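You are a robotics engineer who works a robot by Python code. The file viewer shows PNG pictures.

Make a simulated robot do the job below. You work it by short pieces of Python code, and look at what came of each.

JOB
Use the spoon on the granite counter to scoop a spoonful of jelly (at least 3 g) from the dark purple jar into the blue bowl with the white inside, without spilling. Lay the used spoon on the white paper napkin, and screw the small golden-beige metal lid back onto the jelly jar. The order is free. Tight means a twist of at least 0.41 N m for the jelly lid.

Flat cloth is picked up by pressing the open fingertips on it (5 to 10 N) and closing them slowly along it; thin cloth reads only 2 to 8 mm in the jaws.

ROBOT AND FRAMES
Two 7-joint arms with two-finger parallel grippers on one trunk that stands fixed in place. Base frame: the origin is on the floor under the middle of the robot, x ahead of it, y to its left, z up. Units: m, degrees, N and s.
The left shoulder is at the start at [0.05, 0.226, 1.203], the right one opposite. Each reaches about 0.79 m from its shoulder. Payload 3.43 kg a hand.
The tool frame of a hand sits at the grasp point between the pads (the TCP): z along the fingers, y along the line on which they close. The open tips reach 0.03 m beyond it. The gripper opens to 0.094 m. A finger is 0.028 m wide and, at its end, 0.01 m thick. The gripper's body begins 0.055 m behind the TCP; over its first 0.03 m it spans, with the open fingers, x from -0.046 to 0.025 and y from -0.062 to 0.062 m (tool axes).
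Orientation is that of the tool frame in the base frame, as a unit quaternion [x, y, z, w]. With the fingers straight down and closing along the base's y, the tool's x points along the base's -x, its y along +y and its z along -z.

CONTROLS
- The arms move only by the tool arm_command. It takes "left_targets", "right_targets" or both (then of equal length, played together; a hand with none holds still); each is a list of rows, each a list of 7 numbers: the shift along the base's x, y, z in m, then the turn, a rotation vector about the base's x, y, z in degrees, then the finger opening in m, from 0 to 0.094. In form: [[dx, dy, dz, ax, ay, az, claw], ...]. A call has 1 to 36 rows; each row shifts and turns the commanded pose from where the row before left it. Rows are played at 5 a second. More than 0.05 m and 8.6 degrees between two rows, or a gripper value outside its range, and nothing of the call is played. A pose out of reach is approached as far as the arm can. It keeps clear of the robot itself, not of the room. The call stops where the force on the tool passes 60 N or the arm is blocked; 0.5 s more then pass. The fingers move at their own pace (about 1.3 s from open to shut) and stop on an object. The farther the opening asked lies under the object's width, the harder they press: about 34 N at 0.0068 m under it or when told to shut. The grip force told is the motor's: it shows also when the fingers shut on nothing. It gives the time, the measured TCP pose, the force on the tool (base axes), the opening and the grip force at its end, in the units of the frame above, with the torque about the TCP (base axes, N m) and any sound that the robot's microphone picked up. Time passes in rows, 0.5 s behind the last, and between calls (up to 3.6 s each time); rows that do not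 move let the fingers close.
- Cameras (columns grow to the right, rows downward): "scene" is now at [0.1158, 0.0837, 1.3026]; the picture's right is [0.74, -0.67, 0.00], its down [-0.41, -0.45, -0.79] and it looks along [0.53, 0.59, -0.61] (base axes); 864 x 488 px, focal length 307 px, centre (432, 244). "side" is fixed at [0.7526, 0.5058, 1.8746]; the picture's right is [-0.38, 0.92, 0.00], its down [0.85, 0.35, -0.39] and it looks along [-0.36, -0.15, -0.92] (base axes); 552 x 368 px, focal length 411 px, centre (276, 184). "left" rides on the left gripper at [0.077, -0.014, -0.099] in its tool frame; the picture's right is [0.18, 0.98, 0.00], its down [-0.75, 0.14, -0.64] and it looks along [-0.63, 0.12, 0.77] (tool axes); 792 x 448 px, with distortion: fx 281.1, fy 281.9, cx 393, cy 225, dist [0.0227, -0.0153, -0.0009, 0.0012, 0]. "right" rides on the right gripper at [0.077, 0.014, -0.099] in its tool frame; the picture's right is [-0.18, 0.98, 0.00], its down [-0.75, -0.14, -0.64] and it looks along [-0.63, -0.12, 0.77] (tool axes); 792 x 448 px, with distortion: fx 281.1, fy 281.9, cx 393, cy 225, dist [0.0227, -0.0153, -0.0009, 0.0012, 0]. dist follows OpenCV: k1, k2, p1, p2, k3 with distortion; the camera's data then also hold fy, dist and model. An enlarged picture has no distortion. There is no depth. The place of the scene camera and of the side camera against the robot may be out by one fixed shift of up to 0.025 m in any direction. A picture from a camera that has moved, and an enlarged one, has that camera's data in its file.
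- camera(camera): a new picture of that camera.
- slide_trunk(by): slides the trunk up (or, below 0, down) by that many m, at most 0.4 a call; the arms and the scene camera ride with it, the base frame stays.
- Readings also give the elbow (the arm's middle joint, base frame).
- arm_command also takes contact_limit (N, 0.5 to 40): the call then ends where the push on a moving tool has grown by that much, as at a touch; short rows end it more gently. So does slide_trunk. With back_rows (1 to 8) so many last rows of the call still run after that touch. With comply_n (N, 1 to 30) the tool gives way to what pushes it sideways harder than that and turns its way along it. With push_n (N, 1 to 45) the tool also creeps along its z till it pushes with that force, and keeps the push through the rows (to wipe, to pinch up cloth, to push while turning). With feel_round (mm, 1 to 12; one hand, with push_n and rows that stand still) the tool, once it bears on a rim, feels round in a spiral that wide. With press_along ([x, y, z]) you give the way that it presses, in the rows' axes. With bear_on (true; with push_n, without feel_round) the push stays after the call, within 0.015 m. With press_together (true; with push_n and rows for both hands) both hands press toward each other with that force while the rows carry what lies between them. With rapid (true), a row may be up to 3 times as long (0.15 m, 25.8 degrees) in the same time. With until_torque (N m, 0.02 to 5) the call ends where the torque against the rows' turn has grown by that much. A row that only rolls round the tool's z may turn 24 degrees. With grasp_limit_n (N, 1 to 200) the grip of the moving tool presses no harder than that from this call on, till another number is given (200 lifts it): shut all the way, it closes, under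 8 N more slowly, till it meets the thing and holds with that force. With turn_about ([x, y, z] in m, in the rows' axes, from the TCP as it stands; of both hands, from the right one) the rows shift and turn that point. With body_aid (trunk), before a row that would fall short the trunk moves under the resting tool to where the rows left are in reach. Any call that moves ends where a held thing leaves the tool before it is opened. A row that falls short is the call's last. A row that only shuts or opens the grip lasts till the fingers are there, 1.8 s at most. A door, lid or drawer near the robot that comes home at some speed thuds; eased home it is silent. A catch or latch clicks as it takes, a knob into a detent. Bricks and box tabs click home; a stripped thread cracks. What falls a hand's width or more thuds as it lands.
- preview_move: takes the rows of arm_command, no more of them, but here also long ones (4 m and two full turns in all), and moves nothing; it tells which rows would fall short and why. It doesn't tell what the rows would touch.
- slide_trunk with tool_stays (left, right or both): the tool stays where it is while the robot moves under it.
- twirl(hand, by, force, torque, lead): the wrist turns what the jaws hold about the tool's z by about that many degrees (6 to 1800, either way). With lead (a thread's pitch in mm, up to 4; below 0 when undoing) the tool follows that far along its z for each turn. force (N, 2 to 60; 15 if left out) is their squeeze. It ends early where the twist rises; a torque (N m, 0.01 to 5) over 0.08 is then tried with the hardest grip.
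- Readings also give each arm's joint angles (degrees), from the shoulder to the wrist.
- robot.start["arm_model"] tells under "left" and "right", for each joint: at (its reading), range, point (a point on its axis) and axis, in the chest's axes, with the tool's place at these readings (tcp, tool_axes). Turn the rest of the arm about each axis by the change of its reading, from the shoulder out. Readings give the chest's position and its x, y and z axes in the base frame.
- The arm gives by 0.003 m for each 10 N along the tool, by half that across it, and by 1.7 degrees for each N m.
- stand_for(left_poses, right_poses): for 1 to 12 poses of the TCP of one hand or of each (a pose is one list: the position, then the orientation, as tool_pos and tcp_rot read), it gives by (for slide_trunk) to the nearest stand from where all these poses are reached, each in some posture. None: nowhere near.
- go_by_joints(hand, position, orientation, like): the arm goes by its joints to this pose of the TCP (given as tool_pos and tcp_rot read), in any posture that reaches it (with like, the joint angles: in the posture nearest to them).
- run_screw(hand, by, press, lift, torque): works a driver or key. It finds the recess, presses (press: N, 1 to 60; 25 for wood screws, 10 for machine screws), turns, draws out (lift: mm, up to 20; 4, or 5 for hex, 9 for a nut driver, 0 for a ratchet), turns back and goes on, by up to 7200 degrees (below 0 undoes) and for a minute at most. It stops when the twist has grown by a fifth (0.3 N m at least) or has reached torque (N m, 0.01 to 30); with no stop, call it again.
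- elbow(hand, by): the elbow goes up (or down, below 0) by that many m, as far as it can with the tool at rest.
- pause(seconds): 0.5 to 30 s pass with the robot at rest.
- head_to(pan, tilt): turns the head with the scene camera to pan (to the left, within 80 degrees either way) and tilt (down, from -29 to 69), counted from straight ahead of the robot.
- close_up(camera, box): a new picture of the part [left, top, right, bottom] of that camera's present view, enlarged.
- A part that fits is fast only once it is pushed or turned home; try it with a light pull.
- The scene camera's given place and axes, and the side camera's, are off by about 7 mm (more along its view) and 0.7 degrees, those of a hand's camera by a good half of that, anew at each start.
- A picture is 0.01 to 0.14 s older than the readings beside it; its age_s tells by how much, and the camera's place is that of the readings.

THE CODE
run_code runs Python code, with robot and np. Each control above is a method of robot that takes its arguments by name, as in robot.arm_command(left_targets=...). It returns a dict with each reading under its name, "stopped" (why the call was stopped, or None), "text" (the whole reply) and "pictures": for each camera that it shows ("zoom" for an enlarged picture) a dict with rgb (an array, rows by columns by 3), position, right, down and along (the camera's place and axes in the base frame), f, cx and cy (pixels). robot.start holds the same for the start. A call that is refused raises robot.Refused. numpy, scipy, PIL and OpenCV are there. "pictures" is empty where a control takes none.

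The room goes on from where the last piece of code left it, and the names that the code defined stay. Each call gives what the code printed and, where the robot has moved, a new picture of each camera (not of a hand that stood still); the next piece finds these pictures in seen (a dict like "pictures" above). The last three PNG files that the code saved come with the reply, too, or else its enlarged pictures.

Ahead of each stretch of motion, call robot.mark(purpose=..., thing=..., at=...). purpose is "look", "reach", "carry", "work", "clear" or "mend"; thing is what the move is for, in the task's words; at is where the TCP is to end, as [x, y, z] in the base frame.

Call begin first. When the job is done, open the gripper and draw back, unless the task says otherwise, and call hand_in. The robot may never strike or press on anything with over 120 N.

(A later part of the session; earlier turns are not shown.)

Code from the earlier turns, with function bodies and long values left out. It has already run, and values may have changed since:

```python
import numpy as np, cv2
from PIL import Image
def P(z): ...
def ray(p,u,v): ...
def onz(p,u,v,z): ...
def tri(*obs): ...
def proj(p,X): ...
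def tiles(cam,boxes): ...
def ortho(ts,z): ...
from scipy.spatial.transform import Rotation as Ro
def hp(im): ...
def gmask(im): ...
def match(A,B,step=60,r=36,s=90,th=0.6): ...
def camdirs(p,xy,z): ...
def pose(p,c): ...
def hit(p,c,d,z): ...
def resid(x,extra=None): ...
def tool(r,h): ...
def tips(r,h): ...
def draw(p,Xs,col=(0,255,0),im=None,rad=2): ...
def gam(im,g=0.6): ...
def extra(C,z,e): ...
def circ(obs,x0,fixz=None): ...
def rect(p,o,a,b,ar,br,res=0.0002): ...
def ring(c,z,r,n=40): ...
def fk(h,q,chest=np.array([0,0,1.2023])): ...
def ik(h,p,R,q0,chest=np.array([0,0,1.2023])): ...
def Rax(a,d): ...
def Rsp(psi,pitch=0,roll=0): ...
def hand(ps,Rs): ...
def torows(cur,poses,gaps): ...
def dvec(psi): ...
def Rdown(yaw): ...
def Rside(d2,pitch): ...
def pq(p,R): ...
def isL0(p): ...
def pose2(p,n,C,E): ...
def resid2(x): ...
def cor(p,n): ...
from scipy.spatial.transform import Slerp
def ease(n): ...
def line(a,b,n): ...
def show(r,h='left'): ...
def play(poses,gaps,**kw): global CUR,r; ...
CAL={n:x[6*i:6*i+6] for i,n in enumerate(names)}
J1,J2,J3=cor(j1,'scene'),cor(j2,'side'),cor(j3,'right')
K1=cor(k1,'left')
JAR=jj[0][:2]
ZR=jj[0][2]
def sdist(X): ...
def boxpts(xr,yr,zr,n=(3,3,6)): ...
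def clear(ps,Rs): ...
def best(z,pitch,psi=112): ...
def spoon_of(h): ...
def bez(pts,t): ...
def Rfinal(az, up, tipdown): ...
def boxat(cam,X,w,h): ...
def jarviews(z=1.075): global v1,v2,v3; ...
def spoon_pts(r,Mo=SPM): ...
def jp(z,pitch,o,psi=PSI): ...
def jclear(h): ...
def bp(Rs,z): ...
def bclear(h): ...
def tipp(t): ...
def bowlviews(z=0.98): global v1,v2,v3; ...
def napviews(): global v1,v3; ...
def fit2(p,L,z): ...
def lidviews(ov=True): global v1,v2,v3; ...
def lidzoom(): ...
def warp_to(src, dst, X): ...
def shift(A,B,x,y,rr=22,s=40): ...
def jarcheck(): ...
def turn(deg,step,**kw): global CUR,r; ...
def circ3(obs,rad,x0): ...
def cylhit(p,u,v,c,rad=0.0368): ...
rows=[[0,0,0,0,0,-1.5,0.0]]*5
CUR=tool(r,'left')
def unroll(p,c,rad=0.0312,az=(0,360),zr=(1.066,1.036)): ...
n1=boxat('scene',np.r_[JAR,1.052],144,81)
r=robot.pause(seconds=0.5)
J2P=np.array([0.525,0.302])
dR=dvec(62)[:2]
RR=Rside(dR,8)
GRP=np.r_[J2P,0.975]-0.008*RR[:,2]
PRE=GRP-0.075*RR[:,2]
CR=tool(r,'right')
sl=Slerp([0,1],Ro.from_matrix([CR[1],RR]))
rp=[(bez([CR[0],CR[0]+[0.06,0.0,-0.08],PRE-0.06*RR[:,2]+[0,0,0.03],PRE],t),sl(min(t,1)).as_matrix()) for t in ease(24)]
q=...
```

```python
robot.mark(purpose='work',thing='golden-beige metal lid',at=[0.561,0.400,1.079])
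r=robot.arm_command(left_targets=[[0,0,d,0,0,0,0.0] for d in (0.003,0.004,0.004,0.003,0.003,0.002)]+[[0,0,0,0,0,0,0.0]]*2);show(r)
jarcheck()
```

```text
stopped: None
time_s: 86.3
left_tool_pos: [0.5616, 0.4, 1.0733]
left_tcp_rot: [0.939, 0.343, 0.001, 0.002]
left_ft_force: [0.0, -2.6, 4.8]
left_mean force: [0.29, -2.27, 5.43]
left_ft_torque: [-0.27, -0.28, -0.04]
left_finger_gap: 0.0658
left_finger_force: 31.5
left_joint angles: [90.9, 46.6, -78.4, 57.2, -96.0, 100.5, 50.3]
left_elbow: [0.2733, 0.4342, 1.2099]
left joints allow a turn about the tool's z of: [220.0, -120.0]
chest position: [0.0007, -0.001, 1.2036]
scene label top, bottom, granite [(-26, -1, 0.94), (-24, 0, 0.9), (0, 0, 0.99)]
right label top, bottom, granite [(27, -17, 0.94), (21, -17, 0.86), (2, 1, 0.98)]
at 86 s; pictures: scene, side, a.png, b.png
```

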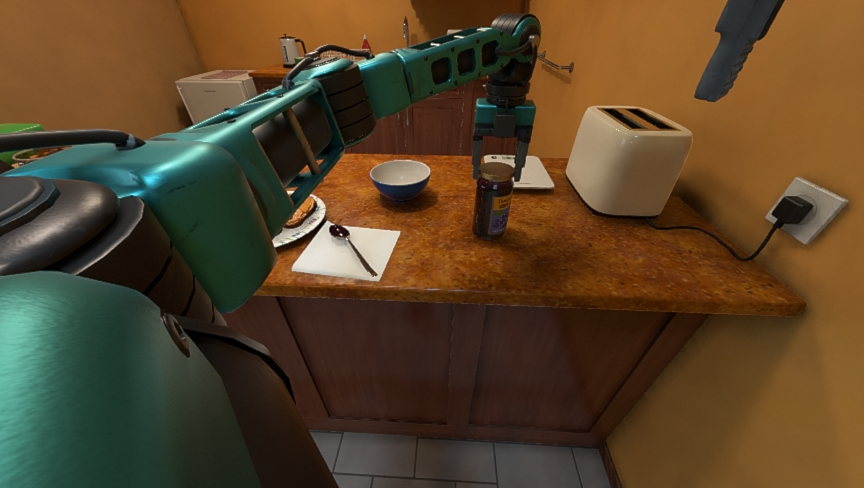

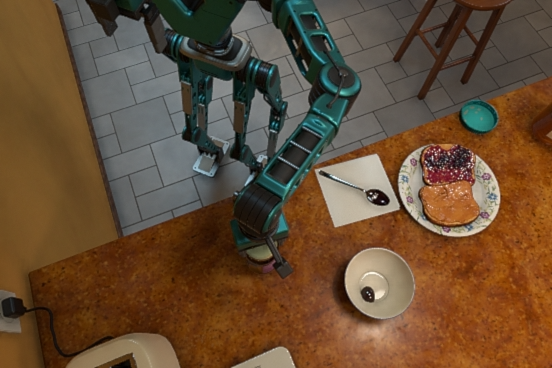

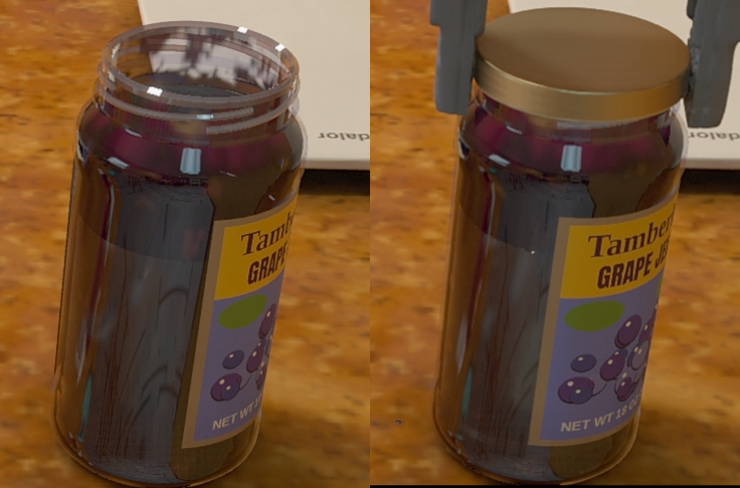

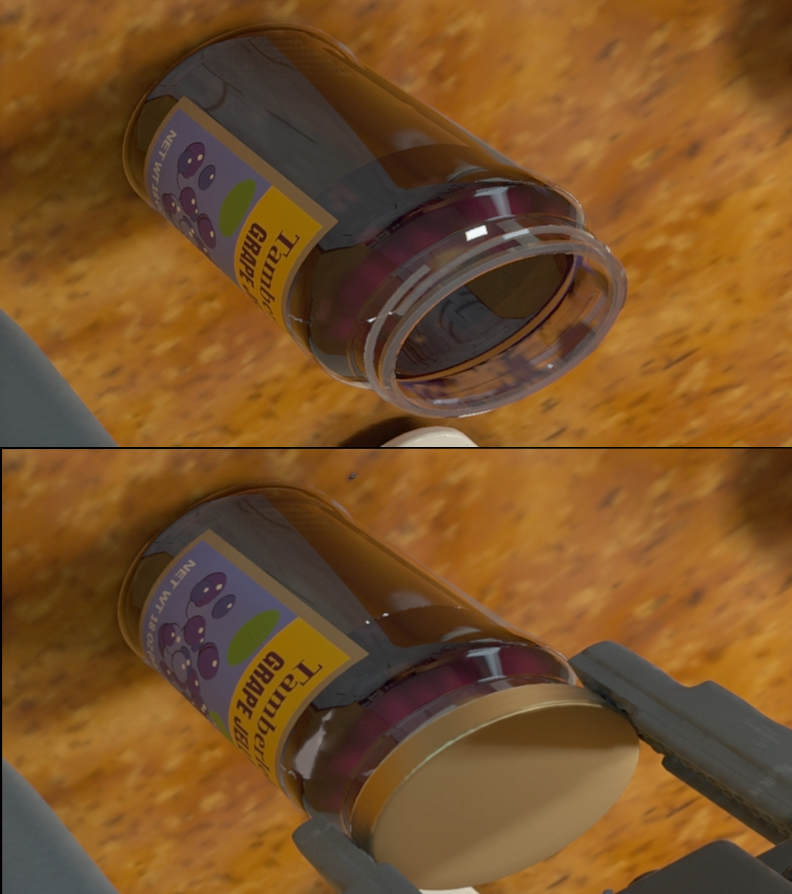

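```python
r=robot.arm_command(left_targets=[[0,0,d,0,0,0,0.0] for d in (0.003,0.003,0.003,0.002)]+[[0,0,0,0,0,0,0.0]]*2);show(r)
jarcheck()
```

```text
stopped: None
time_s: 87.8
left_tool_pos: [0.5612, 0.4028, 1.0803]
left_tcp_rot: [0.939, 0.344, -0.004, -0.004]
left_ft_force: [0.8, -0.3, -7.5]
left_mean force: [0.22, -0.01, -6.14]
left_ft_torque: [-0.01, 0.02, -0.02]
left_finger_gap: 0.0658
left_finger_force: 31.9
left_joint angles: [91.8, 46.0, -78.6, 56.5, -96.4, 101.8, 50.2]
left_elbow: [0.276, 0.4315, 1.2135]
left joints allow a turn about the tool's z of: [220.0, -120.0]
chest position: [-0.0003, 0.0002, 1.2035]
scene label top, bottom, granite [(-29, -17, 0.94), (-31, -14, 0.89), (0, 0, 0.98)]
right label top, bottom, granite [(40, -3, 0.81), (40, -12, 0.82), (6, 6, 0.98)]
at 88 s; pictures: scene, left, side, a.png, b.png
```

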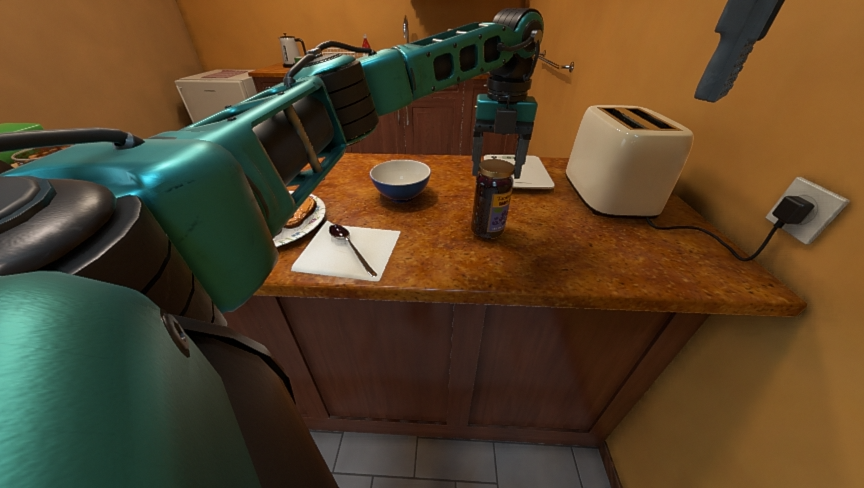

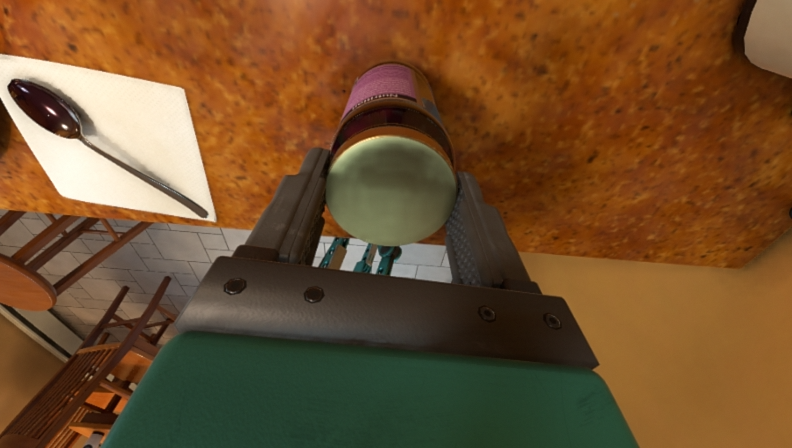

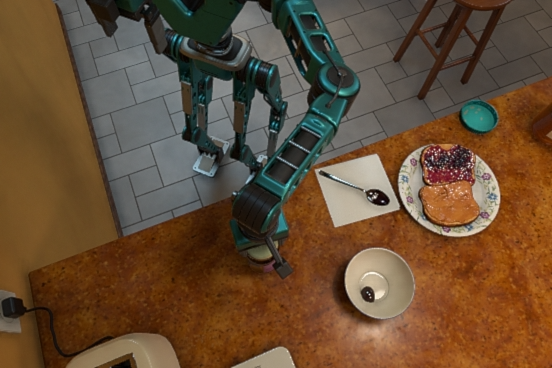

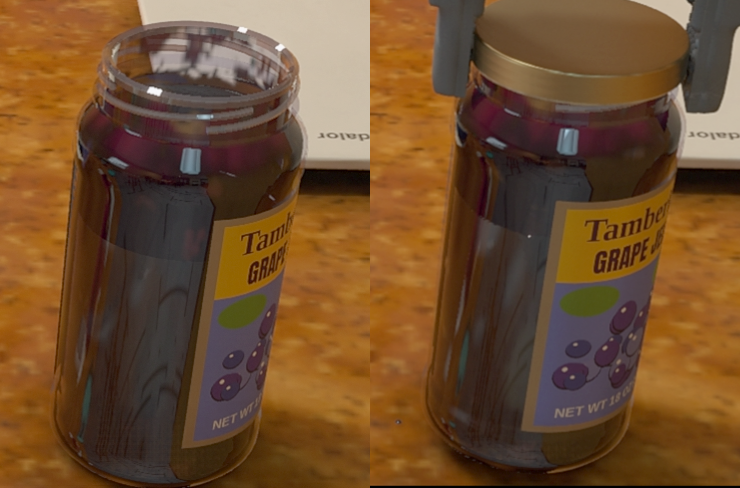

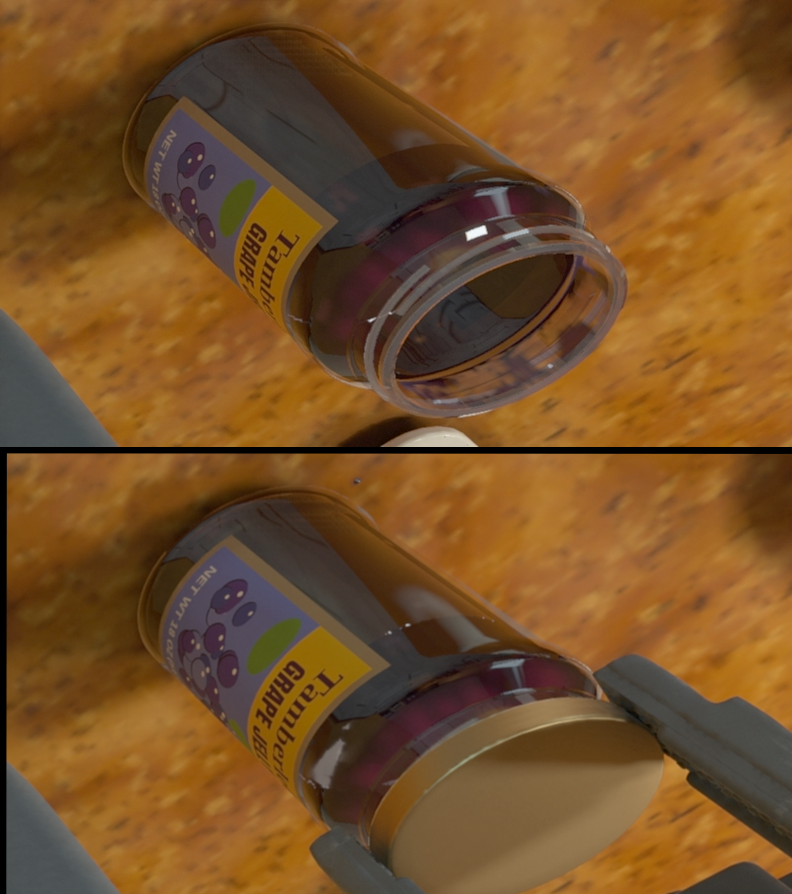

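```python
CUR=tool(r,'left');CR=tool(r,'right');yw=np.degrees(np.arctan2(CUR[1][1,0],CUR[1][0,0]));HOME=CUR[0].copy()
sl=Slerp([0,1],Ro.from_matrix([CR[1],RR]))
rp=[(bez([CR[0],CR[0]+[0.06,0.0,-0.08],PRE-0.06*RR[:,2]+[0,0,0.03],PRE],t),sl(min(t,1)).as_matrix()) for t in ease(24)]
a=CUR[0];b=np.r_[J2P+[0.002,0],1.0765];sl2=Slerp([0,1],Ro.from_matrix([CUR[1],Rdown(yw+15)]))
lp=[(bez([a,a+(b-a)*0.3+[0,0,0.004],b+[0,0,0.008],b],t),sl2(min(1,t)).as_matrix()) for t in (lambda t:3*t*t-2*t**3)(np.arange(1,25)/24)]
pv=robot.preview_move(left_targets=torows(CUR,lp,0),right_targets=torows(CR,rp,0.094))['text'];print(pv)
assert 'every row' in pv
robot.mark(purpose='carry',thing='jelly jar, into reach of the holding hand',at=[*map(float,b)])
r=robot.arm_command(left_targets=torows(CUR,lp,0),right_targets=torows(CR,rp,0.094));print(r['text']);CUR=lp[-1];CR=rp[-1]
```

```text
every row is in reach
time_s: 94.1
left_tool_pos: [0.5262, 0.3013, 1.0769]
left_tcp_rot: [0.886, 0.463, 0.001, -0.002]
left_ft_force: [0.1, -0.1, -5.6]
left_ft_torque: [-0.02, -0.03, 0.02]
left_finger_gap: 0.0658
left_finger_force: 31.8
left_joint angles: [89.2, 46.9, -76.7, 79.1, -93.2, 102.5, 86.9]
left_elbow: [0.2694, 0.4344, 1.2051]
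right_tool_pos: [0.4852, 0.2294, 0.9867]
right_tcp_rot: [0.647, 0.389, 0.562, -0.338]
right_ft_force: [-0.2, 0.2, 0.4]
right_ft_torque: [-0.01, -0.02, 0.0]
right_finger_gap: 0.0938
right_finger_force: 0.0
right_joint angles: [87.5, -6.4, -125.5, 78.0, -43.5, -33.4, -33.0]
right_elbow: [0.3476, -0.1793, 1.1806]
left joints allow a turn about the tool's z of: [250.0, -80.0]
right joints allow a turn about the tool's z of: [310.0, -160.0]
trunk travel left (down, up): [-0.231, 0.035]
chest position: [-0.0005, 0.0001, 1.204]
chest axes: [[1.0, 0.0, -0.0005], [0.0, 1.0, -0.0003], [0.0005, 0.0003, 1.0]]
head pan, tilt: [47.8, 37.4]
at 94 s; pictures: scene, right, left, side
```

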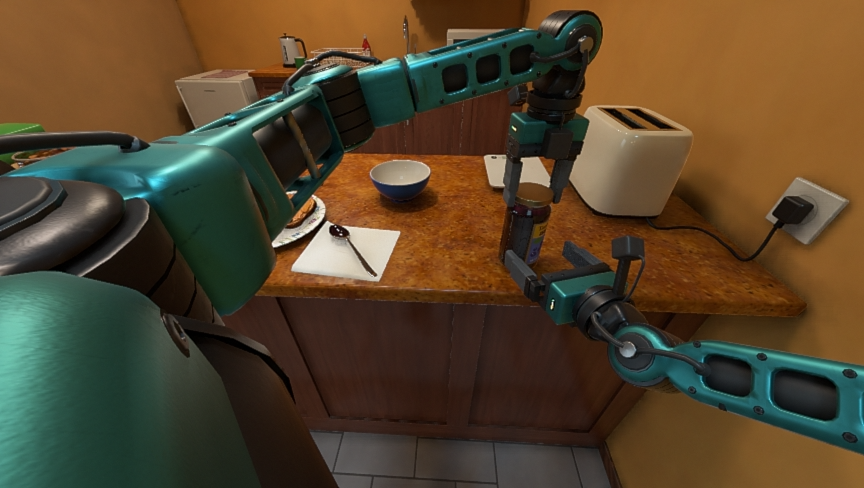

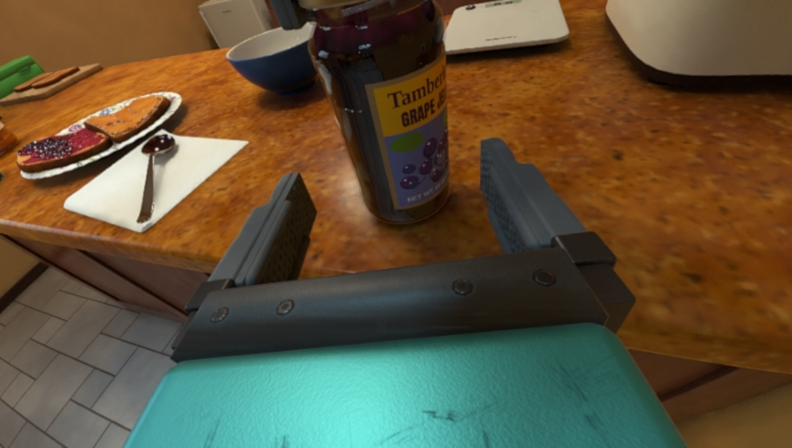

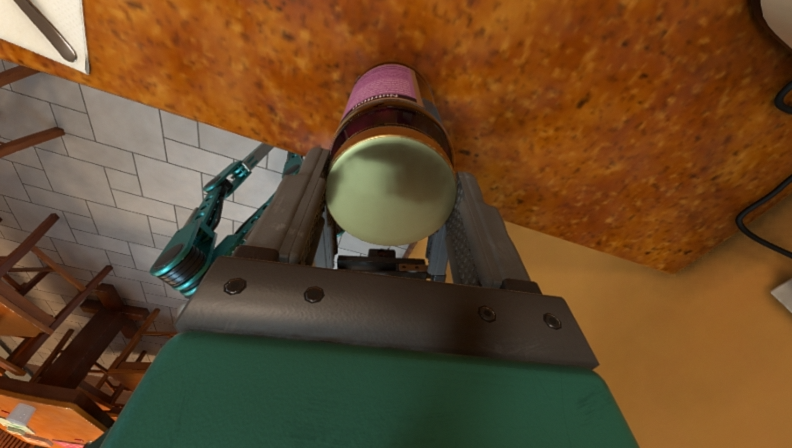

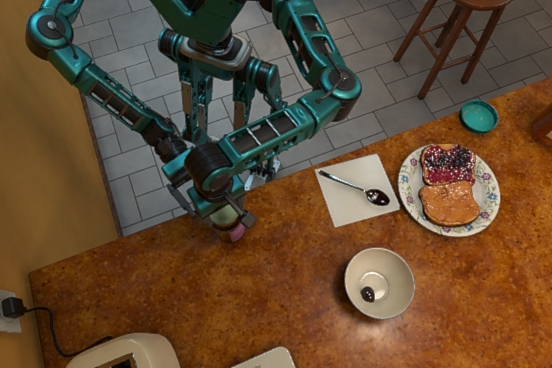

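```python
def cor(p,n):
    p=dict(P(p));o,R=pose(p,CAL[n]);p['position']=o;p['right'],p['down'],p['along']=R.T;return p
w=cor(robot.close_up(camera='right',box=[260,0,540,240]),'right')
im=gam(w['rgb'],.6)
for z_ in (0.926,0.975,1.027): im=draw(w,ring(J2P,z_,0.0368),(255,255,0),im=im,rad=1)
im=draw(w,tips(r,'right'),im=im)
Image.fromarray(im).resize((1584,894),Image.LANCZOS).save('a.png')
```

```text
at 94 s; pictures: a.png
```

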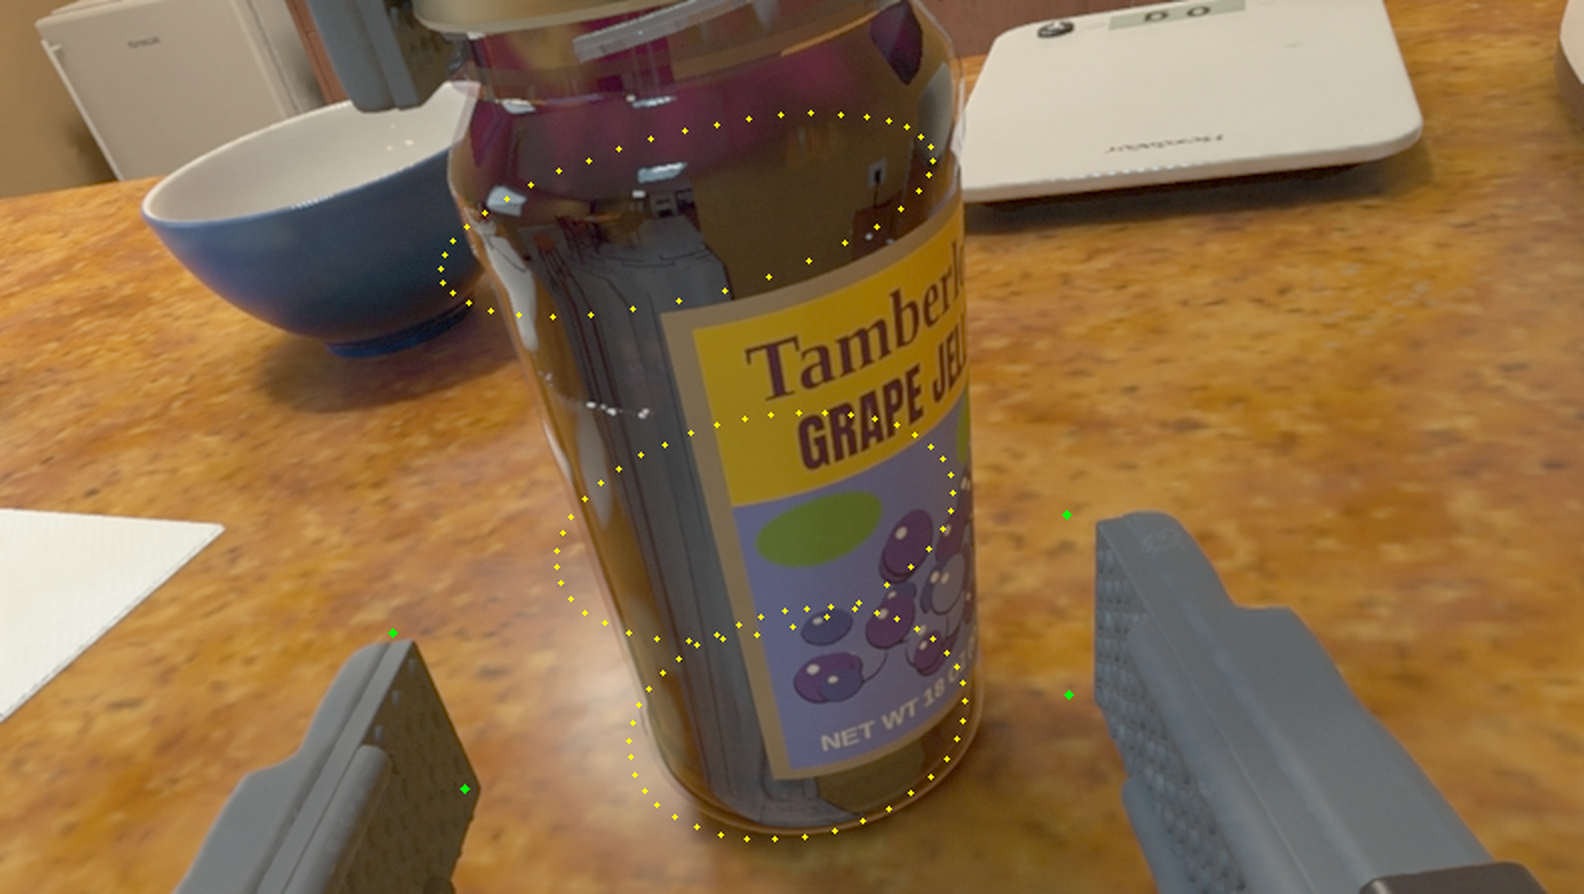

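```python
G2=GRP+0.0015*RR[:,1]
rp=line(CR,(G2,RR),9);lp=line(CUR,(CUR[0]+[0,0,-0.0065],CUR[1]),9)
pv=robot.preview_move(left_targets=torows(CUR,lp,0),right_targets=torows(CR,rp,0.094))['text'];print(pv);assert 'every row' in pv
robot.mark(purpose='reach',thing='jelly jar',at=[*map(float,G2)])
r=robot.arm_command(left_targets=torows(CUR,lp,0),right_targets=torows(CR,rp,0.094));print(r['text']);CUR=lp[-1];CR=rp[-1]
if not r['stopped'] and np.linalg.norm(r['right_ft_force'])<3:
    r=robot.arm_command(right_targets=[[0,0,0,0,0,0,0.0]]*2,grasp_limit_n=30);print(r['text'])
```

```text
every row is in reach
time_s: 97.0
left_tool_pos: [0.5274, 0.3007, 1.0744]
left_tcp_rot: [0.886, 0.464, 0.003, 0.0]
left_ft_force: [-1.3, -0.2, 2.2]
left_ft_torque: [-0.09, -0.09, -0.01]
left_finger_gap: 0.0658
left_finger_force: 31.4
left_joint angles: [88.8, 47.1, -76.8, 79.4, -93.4, 101.9, 87.0]
left_elbow: [0.273, 0.435, 1.2013]
right_tool_pos: [0.5217, 0.2941, 0.975]
right_tcp_rot: [0.646, 0.389, 0.563, -0.339]
right_ft_force: [0.7, 0.4, -0.1]
right_ft_torque: [0.02, 0.0, 0.01]
right_finger_gap: 0.0938
right_finger_force: 0.0
right_joint angles: [74.5, -17.4, -113.9, 49.5, -63.1, -17.7, -24.0]
right_elbow: [0.3223, -0.1135, 1.1196]
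left joints allow a turn about the tool's z of: [250.0, -80.0]
right joints allow a turn about the tool's z of: [350.0, -160.0]
trunk travel left (down, up): [-0.231, 0.035]
chest position: [-0.0008, -0.0002, 1.2034]
chest axes: [[1.0, 0.0, 0.0003], [0.0, 1.0, 0.0], [-0.0003, 0.0, 1.0]]
head pan, tilt: [47.8, 37.4]
time_s: 98.3
left_tool_pos: [0.5275, 0.3008, 1.0744]
left_tcp_rot: [0.886, 0.463, 0.002, -0.001]
left_ft_force: [-1.1, -0.5, 1.8]
left_mean force: [-1.15, 0.81, 2.13]
left_ft_torque: [-0.03, -0.06, 0.01]
left_finger_gap: 0.0658
left_finger_force: 31.5
left_joint angles: [88.8, 47.1, -76.8, 79.4, -93.4, 102.0, 87.0]
left_elbow: [0.273, 0.435, 1.2013]
right_tool_pos: [0.5219, 0.294, 0.9745]
right_tcp_rot: [0.646, 0.389, 0.563, -0.338]
right_ft_force: [1.9, -0.5, -0.1]
right_mean force: [0.0, -0.78, 0.02]
right_ft_torque: [0.02, -0.05, 0.05]
right_finger_gap: 0.0743
right_finger_force: 29.9
right_joint angles: [74.6, -17.2, -113.9, 49.6, -62.7, -17.8, -24.4]
right_elbow: [0.3214, -0.1171, 1.1203]
right joints allow a turn about the tool's z of: [350.0, -160.0]
trunk travel left (down, up): [-0.231, 0.035]
chest position: [-0.0006, -0.0002, 1.2034]
chest axes: [[1.0, 0.0, 0.0001], [0.0, 1.0, 0.0], [-0.0001, 0.0, 1.0]]
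head pan, tilt: [47.8, 37.4]
at 98 s; pictures: scene, right, left, side
```

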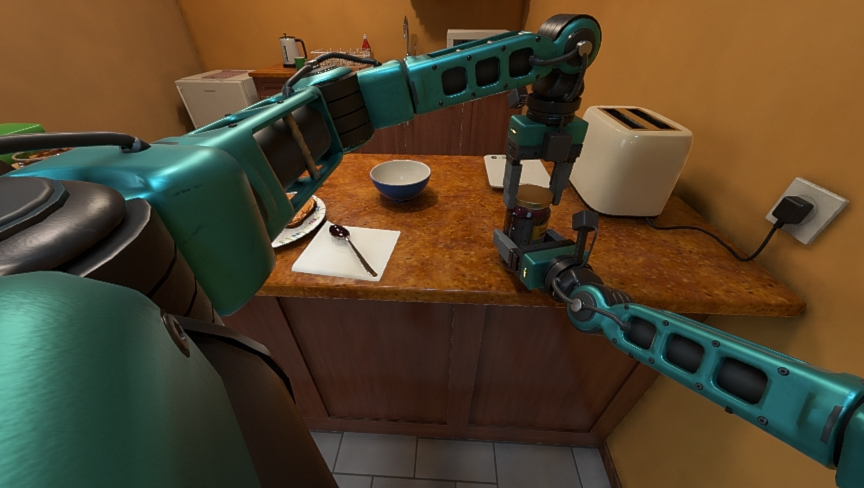

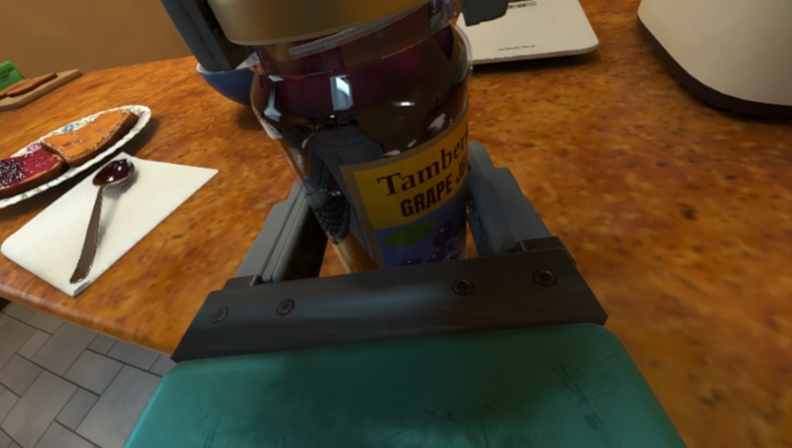

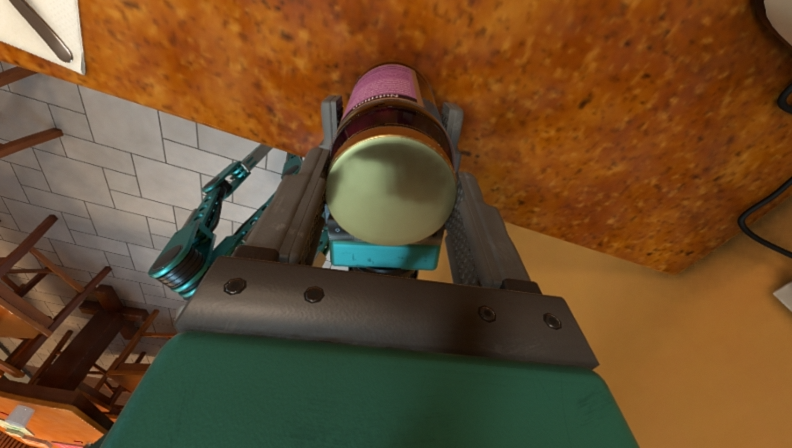

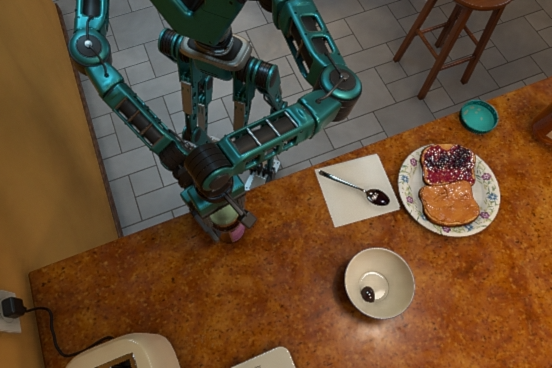

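```python
ra=robot.camera(camera='right')['pictures']['right']['rgb'];la=robot.close_up(camera='left',box=[320,40,470,140])['pictures']['zoom']['rgb']
robot.mark(purpose='work',thing='golden-beige metal lid',at=[*map(float,r['left_tool_pos'])])
def yawof(r): R=tool(r,'left')[1];return np.degrees(np.arctan2(R[1,0],R[0,0])).round(1)
y1=yawof(r)
r=robot.arm_command(left_targets=[[0,0,0,0,0,-1.5,0.0]]*20,until_torque=0.7);print(r['text']);print(y1,yawof(r))
rb=robot.camera(camera='right')['pictures']['right']['rgb'];lb=robot.close_up(camera='left',box=[320,40,470,140])['pictures']['zoom']['rgb']
print(shift(ra,rb,400,195))
Image.fromarray(np.vstack([gam(la),gam(lb)])).save('a.png')
```

```text
time_s: 99.8
left_tool_pos: [0.5271, 0.3017, 1.0738]
left_tcp_rot: [0.901, 0.434, 0.004, 0.001]
left_ft_force: [1.0, 0.6, -2.0]
left_ft_torque: [-0.02, -0.01, -0.1]
left_finger_gap: 0.0658
left_finger_force: 31.2
left_joint angles: [88.8, 47.2, -76.7, 79.3, -93.5, 101.8, 83.1]
left_elbow: [0.273, 0.435, 1.2013]
right_tool_pos: [0.523, 0.293, 0.9744]
right_tcp_rot: [0.647, 0.385, 0.567, -0.334]
right_ft_force: [-0.1, -2.0, -0.5]
right_ft_torque: [0.02, -0.01, 0.08]
right_finger_gap: 0.0733
right_finger_force: 26.2
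right_joint angles: [74.7, -17.3, -114.2, 50.0, -59.9, -18.8, -26.9]
right_elbow: [0.3214, -0.1171, 1.1203]
left joints allow a turn about the tool's z of: [250.0, -90.0]
trunk travel left (down, up): [-0.232, 0.035]
chest position: [-0.0003, -0.0003, 1.2032]
chest axes: [[1.0, 0.0, -0.0002], [0.0, 1.0, 0.0001], [0.0002, -0.0001, 1.0]]
head pan, tilt: [47.8, 37.4]
stopped in row 4 (left hand): the torque grew by the amount asked; the commanded pose is now the measured one
55.2 51.4
(-6, -2, 0.94)
at 100 s; pictures: scene, left, side, a.png
```

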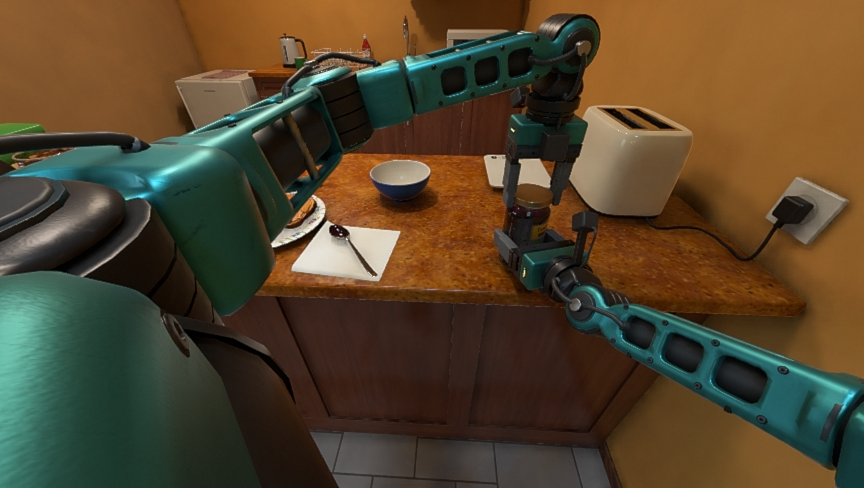

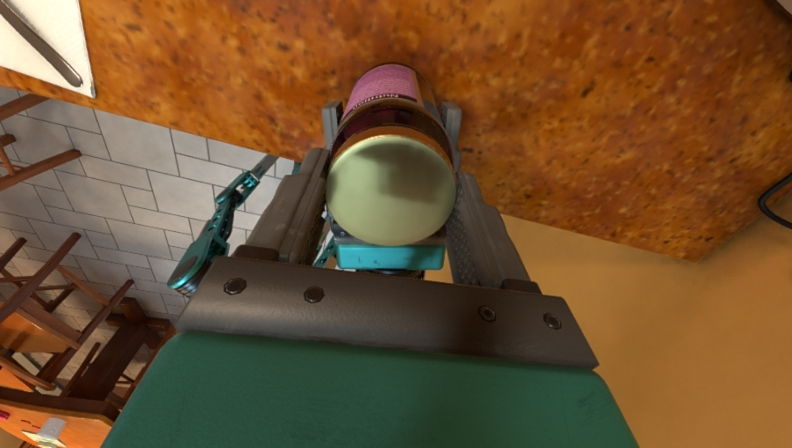

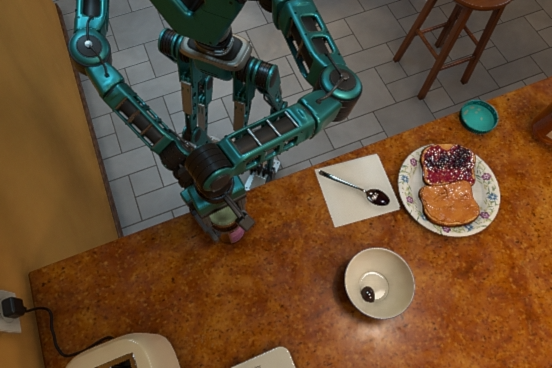

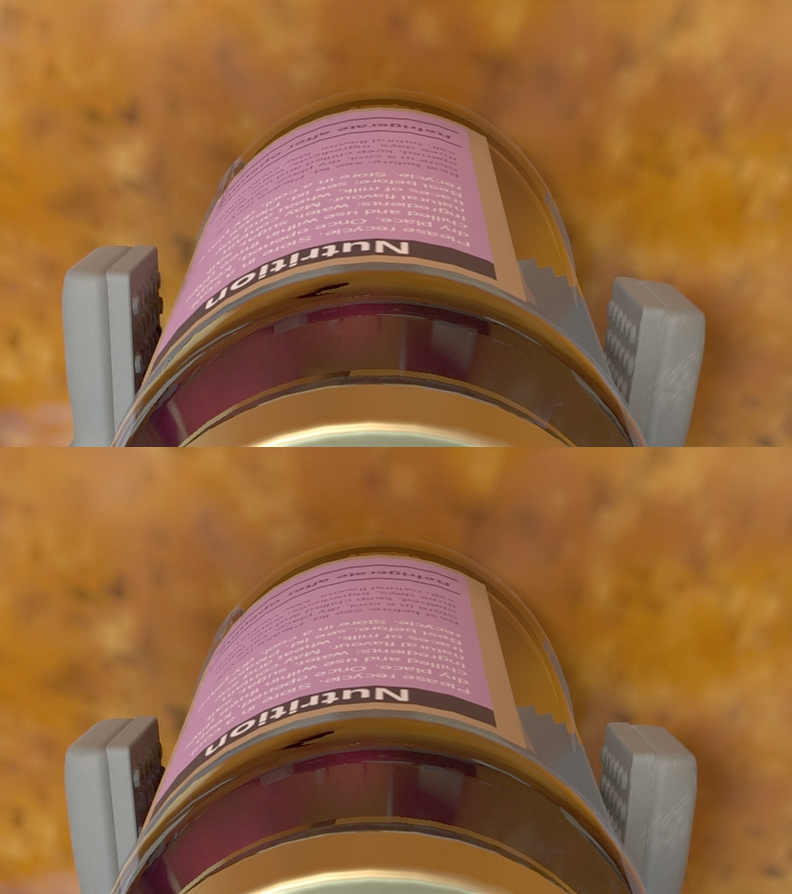

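```python
w=cor(robot.close_up(camera='right',box=[190,0,520,130]),'right')
Image.fromarray(gam(w['rgb'],.6)).save('a.png')
w2=boxat('scene',np.r_[J2P,1.05],100,57);Image.fromarray(gam(w2['rgb'],.6)).save('b.png')
```

```text
at 100 s; pictures: a.png, b.png
```

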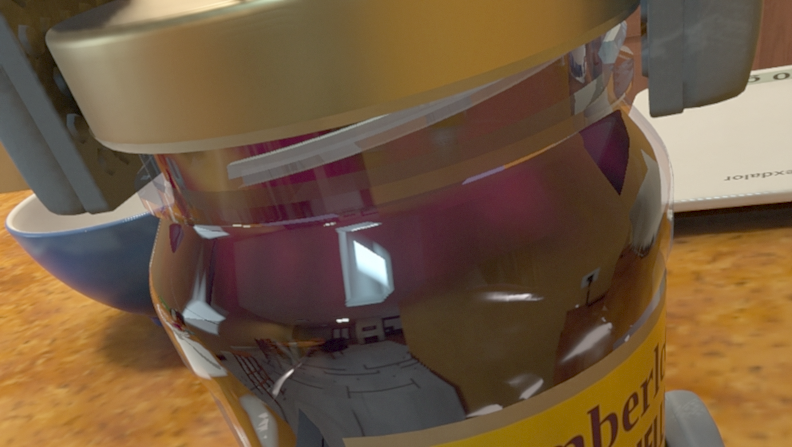

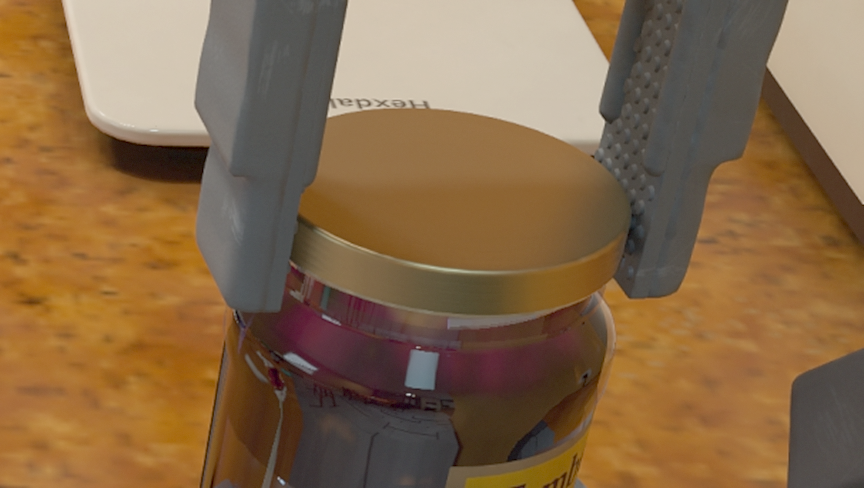

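```python
BACK=G2-0.13*RR[:,2]+[0,0,0.04]
robot.mark(purpose='clear',thing='jelly jar',at=[*map(float,BACK)])
r=robot.arm_command(right_targets=[[0,0,0,0,0,0,0.094]]);show(r,'right')
assert r['right_finger_gap']>0.09
CUR=tool(r,'left');a=CUR[0];b=np.array([0.5598,0.4028,1.0735]);sl2=Slerp([0,1],Ro.from_matrix([CUR[1],Rdown(55.5)]))
ts=(lambda t:0.2*t+0.8*(3*t*t-2*t**3))(np.arange(1,19)/18)
lp=[(bez([a,a+[0,0,0.018],a+[0,0,0.018],b+[0,0,0.018],b+[0,0,0.014],b],t),sl2(min(1,t)).as_matrix()) for t in ts]
rp=line(CR,(BACK,RR),18)
pv=robot.preview_move(left_targets=torows(CUR,lp,0),right_targets=torows(CR,rp,0.094))['text'];print(pv);assert 'every row' in pv
robot.mark(purpose='carry',thing='jelly jar',at=[*map(float,b)])
r=robot.arm_command(left_targets=torows(CUR,lp,0),right_targets=torows(CR,rp,0.094));print(r['text']);CUR=lp[-1];CR=rp[-1]
```

```text
stopped: None
time_s: 100.6
right_tool_pos: [0.523, 0.2933, 0.9743]
right_tcp_rot: [0.647, 0.384, 0.567, -0.335]
right_ft_force: [0.1, 0.0, 0.5]
right_mean force: [-0.04, -0.59, 0.05]
right_ft_torque: [0.01, 0.01, 0.02]
right_finger_gap: 0.0941
right_finger_force: 0.1
right_joint angles: [74.6, -17.3, -114.2, 49.9, -60.2, -18.7, -26.7]
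right_elbow: [0.3214, -0.1171, 1.1203]
right joints allow a turn about the tool's z of: [330.0, -160.0]
chest position: [-0.0003, 0.0, 1.2034]
every row is in reach
time_s: 104.7
left_tool_pos: [0.561, 0.4026, 1.0739]
left_tcp_rot: [0.885, 0.465, 0.001, 0.001]
left_ft_force: [-0.2, 0.0, -3.1]
left_ft_torque: [0.07, -0.04, -0.01]
left_finger_gap: 0.0658
left_finger_force: 31.8
left_joint angles: [90.0, 47.0, -77.2, 57.8, -96.9, 100.6, 65.6]
left_elbow: [0.2715, 0.4367, 1.2101]
right_tool_pos: [0.4618, 0.1802, 1.0328]
right_tcp_rot: [0.647, 0.383, 0.568, -0.334]
right_ft_force: [-0.6, 0.2, 0.0]
right_ft_torque: [-0.04, -0.02, 0.0]
right_finger_gap: 0.0941
right_finger_force: 0.1
right_joint angles: [92.0, 5.7, -120.9, 96.6, -35.2, -36.1, -46.4]
right_elbow: [0.3541, -0.238, 1.2077]
left joints allow a turn about the tool's z of: [230.0, -100.0]
right joints allow a turn about the tool's z of: [280.0, -160.0]
trunk travel left (down, up): [-0.232, 0.035]
chest position: [-0.0005, -0.0013, 1.2085]
chest axes: [[1.0, 0.0, -0.0003], [0.0, 1.0, -0.0002], [0.0003, 0.0002, 1.0]]
head pan, tilt: [47.8, 37.4]
at 105 s; pictures: scene, right, left, side
```

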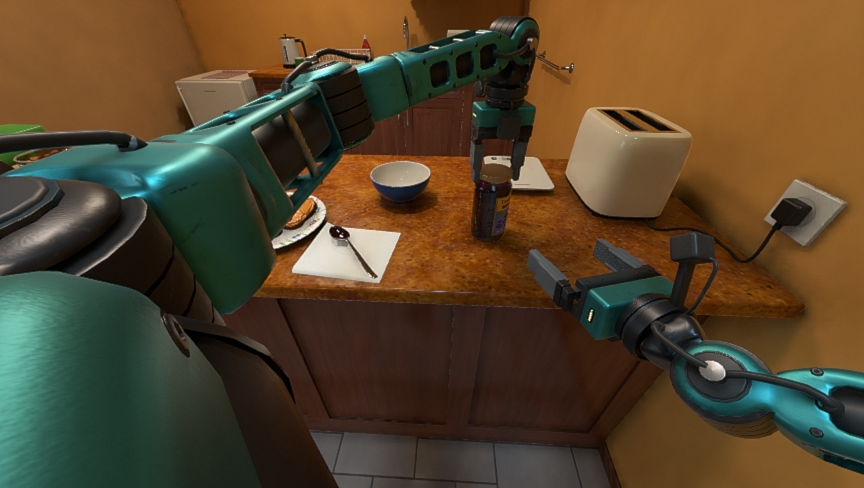

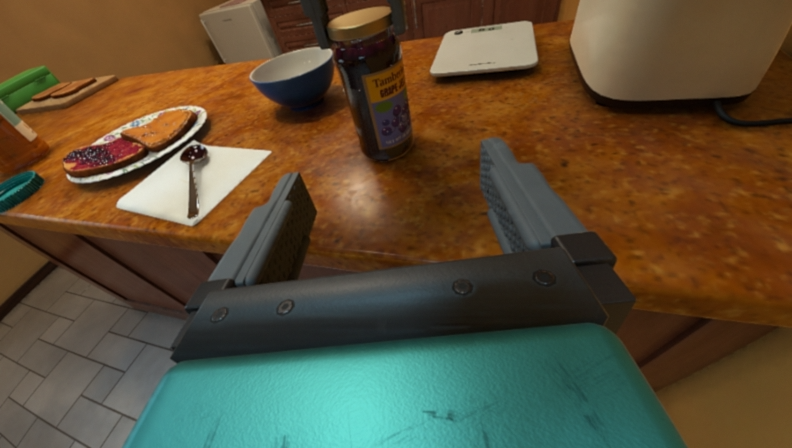

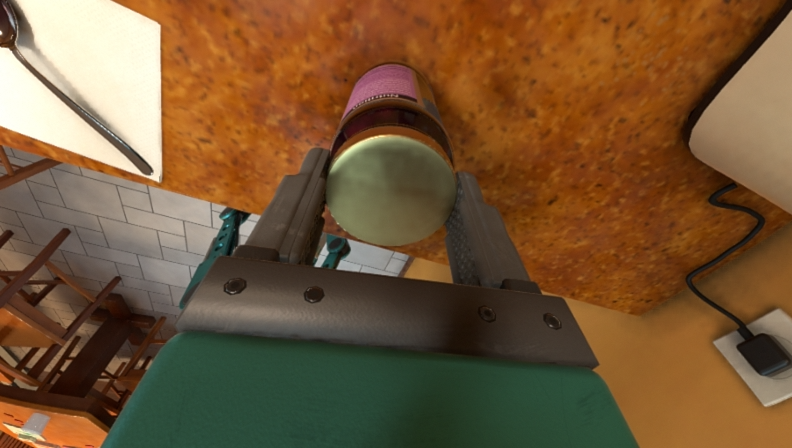

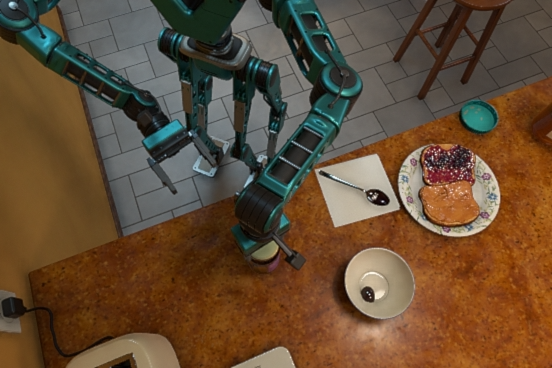

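```python
p,R=CUR;a=p+[0,0,-0.002];b=np.array([0.43,0.42,1.16])
up=[(bez([a,a+[0,0,0.07],a+[-0.02,0,0.09],b],t),R) for t in ease(12)]
pv=robot.preview_move(left_targets=torows(CUR,[(a,R)]+up,0.094))['text'];print(pv);assert 'every row' in pv
robot.mark(purpose='clear',thing='jelly jar',at=[*map(float,b)])
play([(a,R)]*3,[0,0,0.094])
assert r['left_finger_gap']>0.09
play(up,0.094)
n1=cor(robot.close_up(camera='scene',box=[452,160,532,241]),'scene');W1=warp_to(n1,J1,np.r_[JAR,0.98])
print([shift(J1['rgb'],W1,*q) for q in((472,230),(445,432),(200,350))])
Image.fromarray(np.hstack([gam(J1['rgb'][:,250:620],.7),gam(W1[:,250:620],.7)])).save('a.png')
Image.fromarray(P(robot.close_up(camera='side',box=[220,145,440,325]))['rgb']).resize((1104,736),Image.LANCZOS).save('b.png')
Image.fromarray(gam(boxat('right',np.r_[JAR,1.04],140,80)['rgb'],.7)).save('c.png')
```

```text
every row is in reach
stopped: None
time_s: 105.8
left_tool_pos: [0.5604, 0.4033, 1.0718]
left_tcp_rot: [0.885, 0.466, -0.001, 0.001]
left_ft_force: [0.1, -0.3, 0.5]
left_mean force: [-0.08, 0.29, 0.78]
left_ft_torque: [0.0, -0.03, 0.0]
left_finger_gap: 0.0939
left_finger_force: 0.0
left_joint angles: [89.6, 46.9, -77.2, 57.4, -96.8, 100.4, 65.4]
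left_elbow: [0.2734, 0.4337, 1.2128]
left joints allow a turn about the tool's z of: [230.0, -100.0]
chest position: [-0.0008, -0.0015, 1.2085]
stopped: None
time_s: 108.7
left_tool_pos: [0.4302, 0.4198, 1.1607]
left_tcp_rot: [0.885, 0.466, 0.003, 0.001]
left_ft_force: [-0.3, 0.9, -0.3]
left_ft_torque: [-0.01, 0.02, -0.01]
left_finger_gap: 0.0939
left_finger_force: 0.1
left_joint angles: [104.3, 69.5, -81.1, 90.0, -84.6, 112.0, 77.5]
left_elbow: [0.1693, 0.5035, 1.2372]
left joints allow a turn about the tool's z of: [250.0, -90.0]
chest position: [-0.0007, 0.0001, 1.2037]
[(-2, -2, 0.98), (-2, -3, 0.97), (0, 0, 0.99)]
at 109 s; pictures: scene, left, side, a.png, b.png, c.png
```

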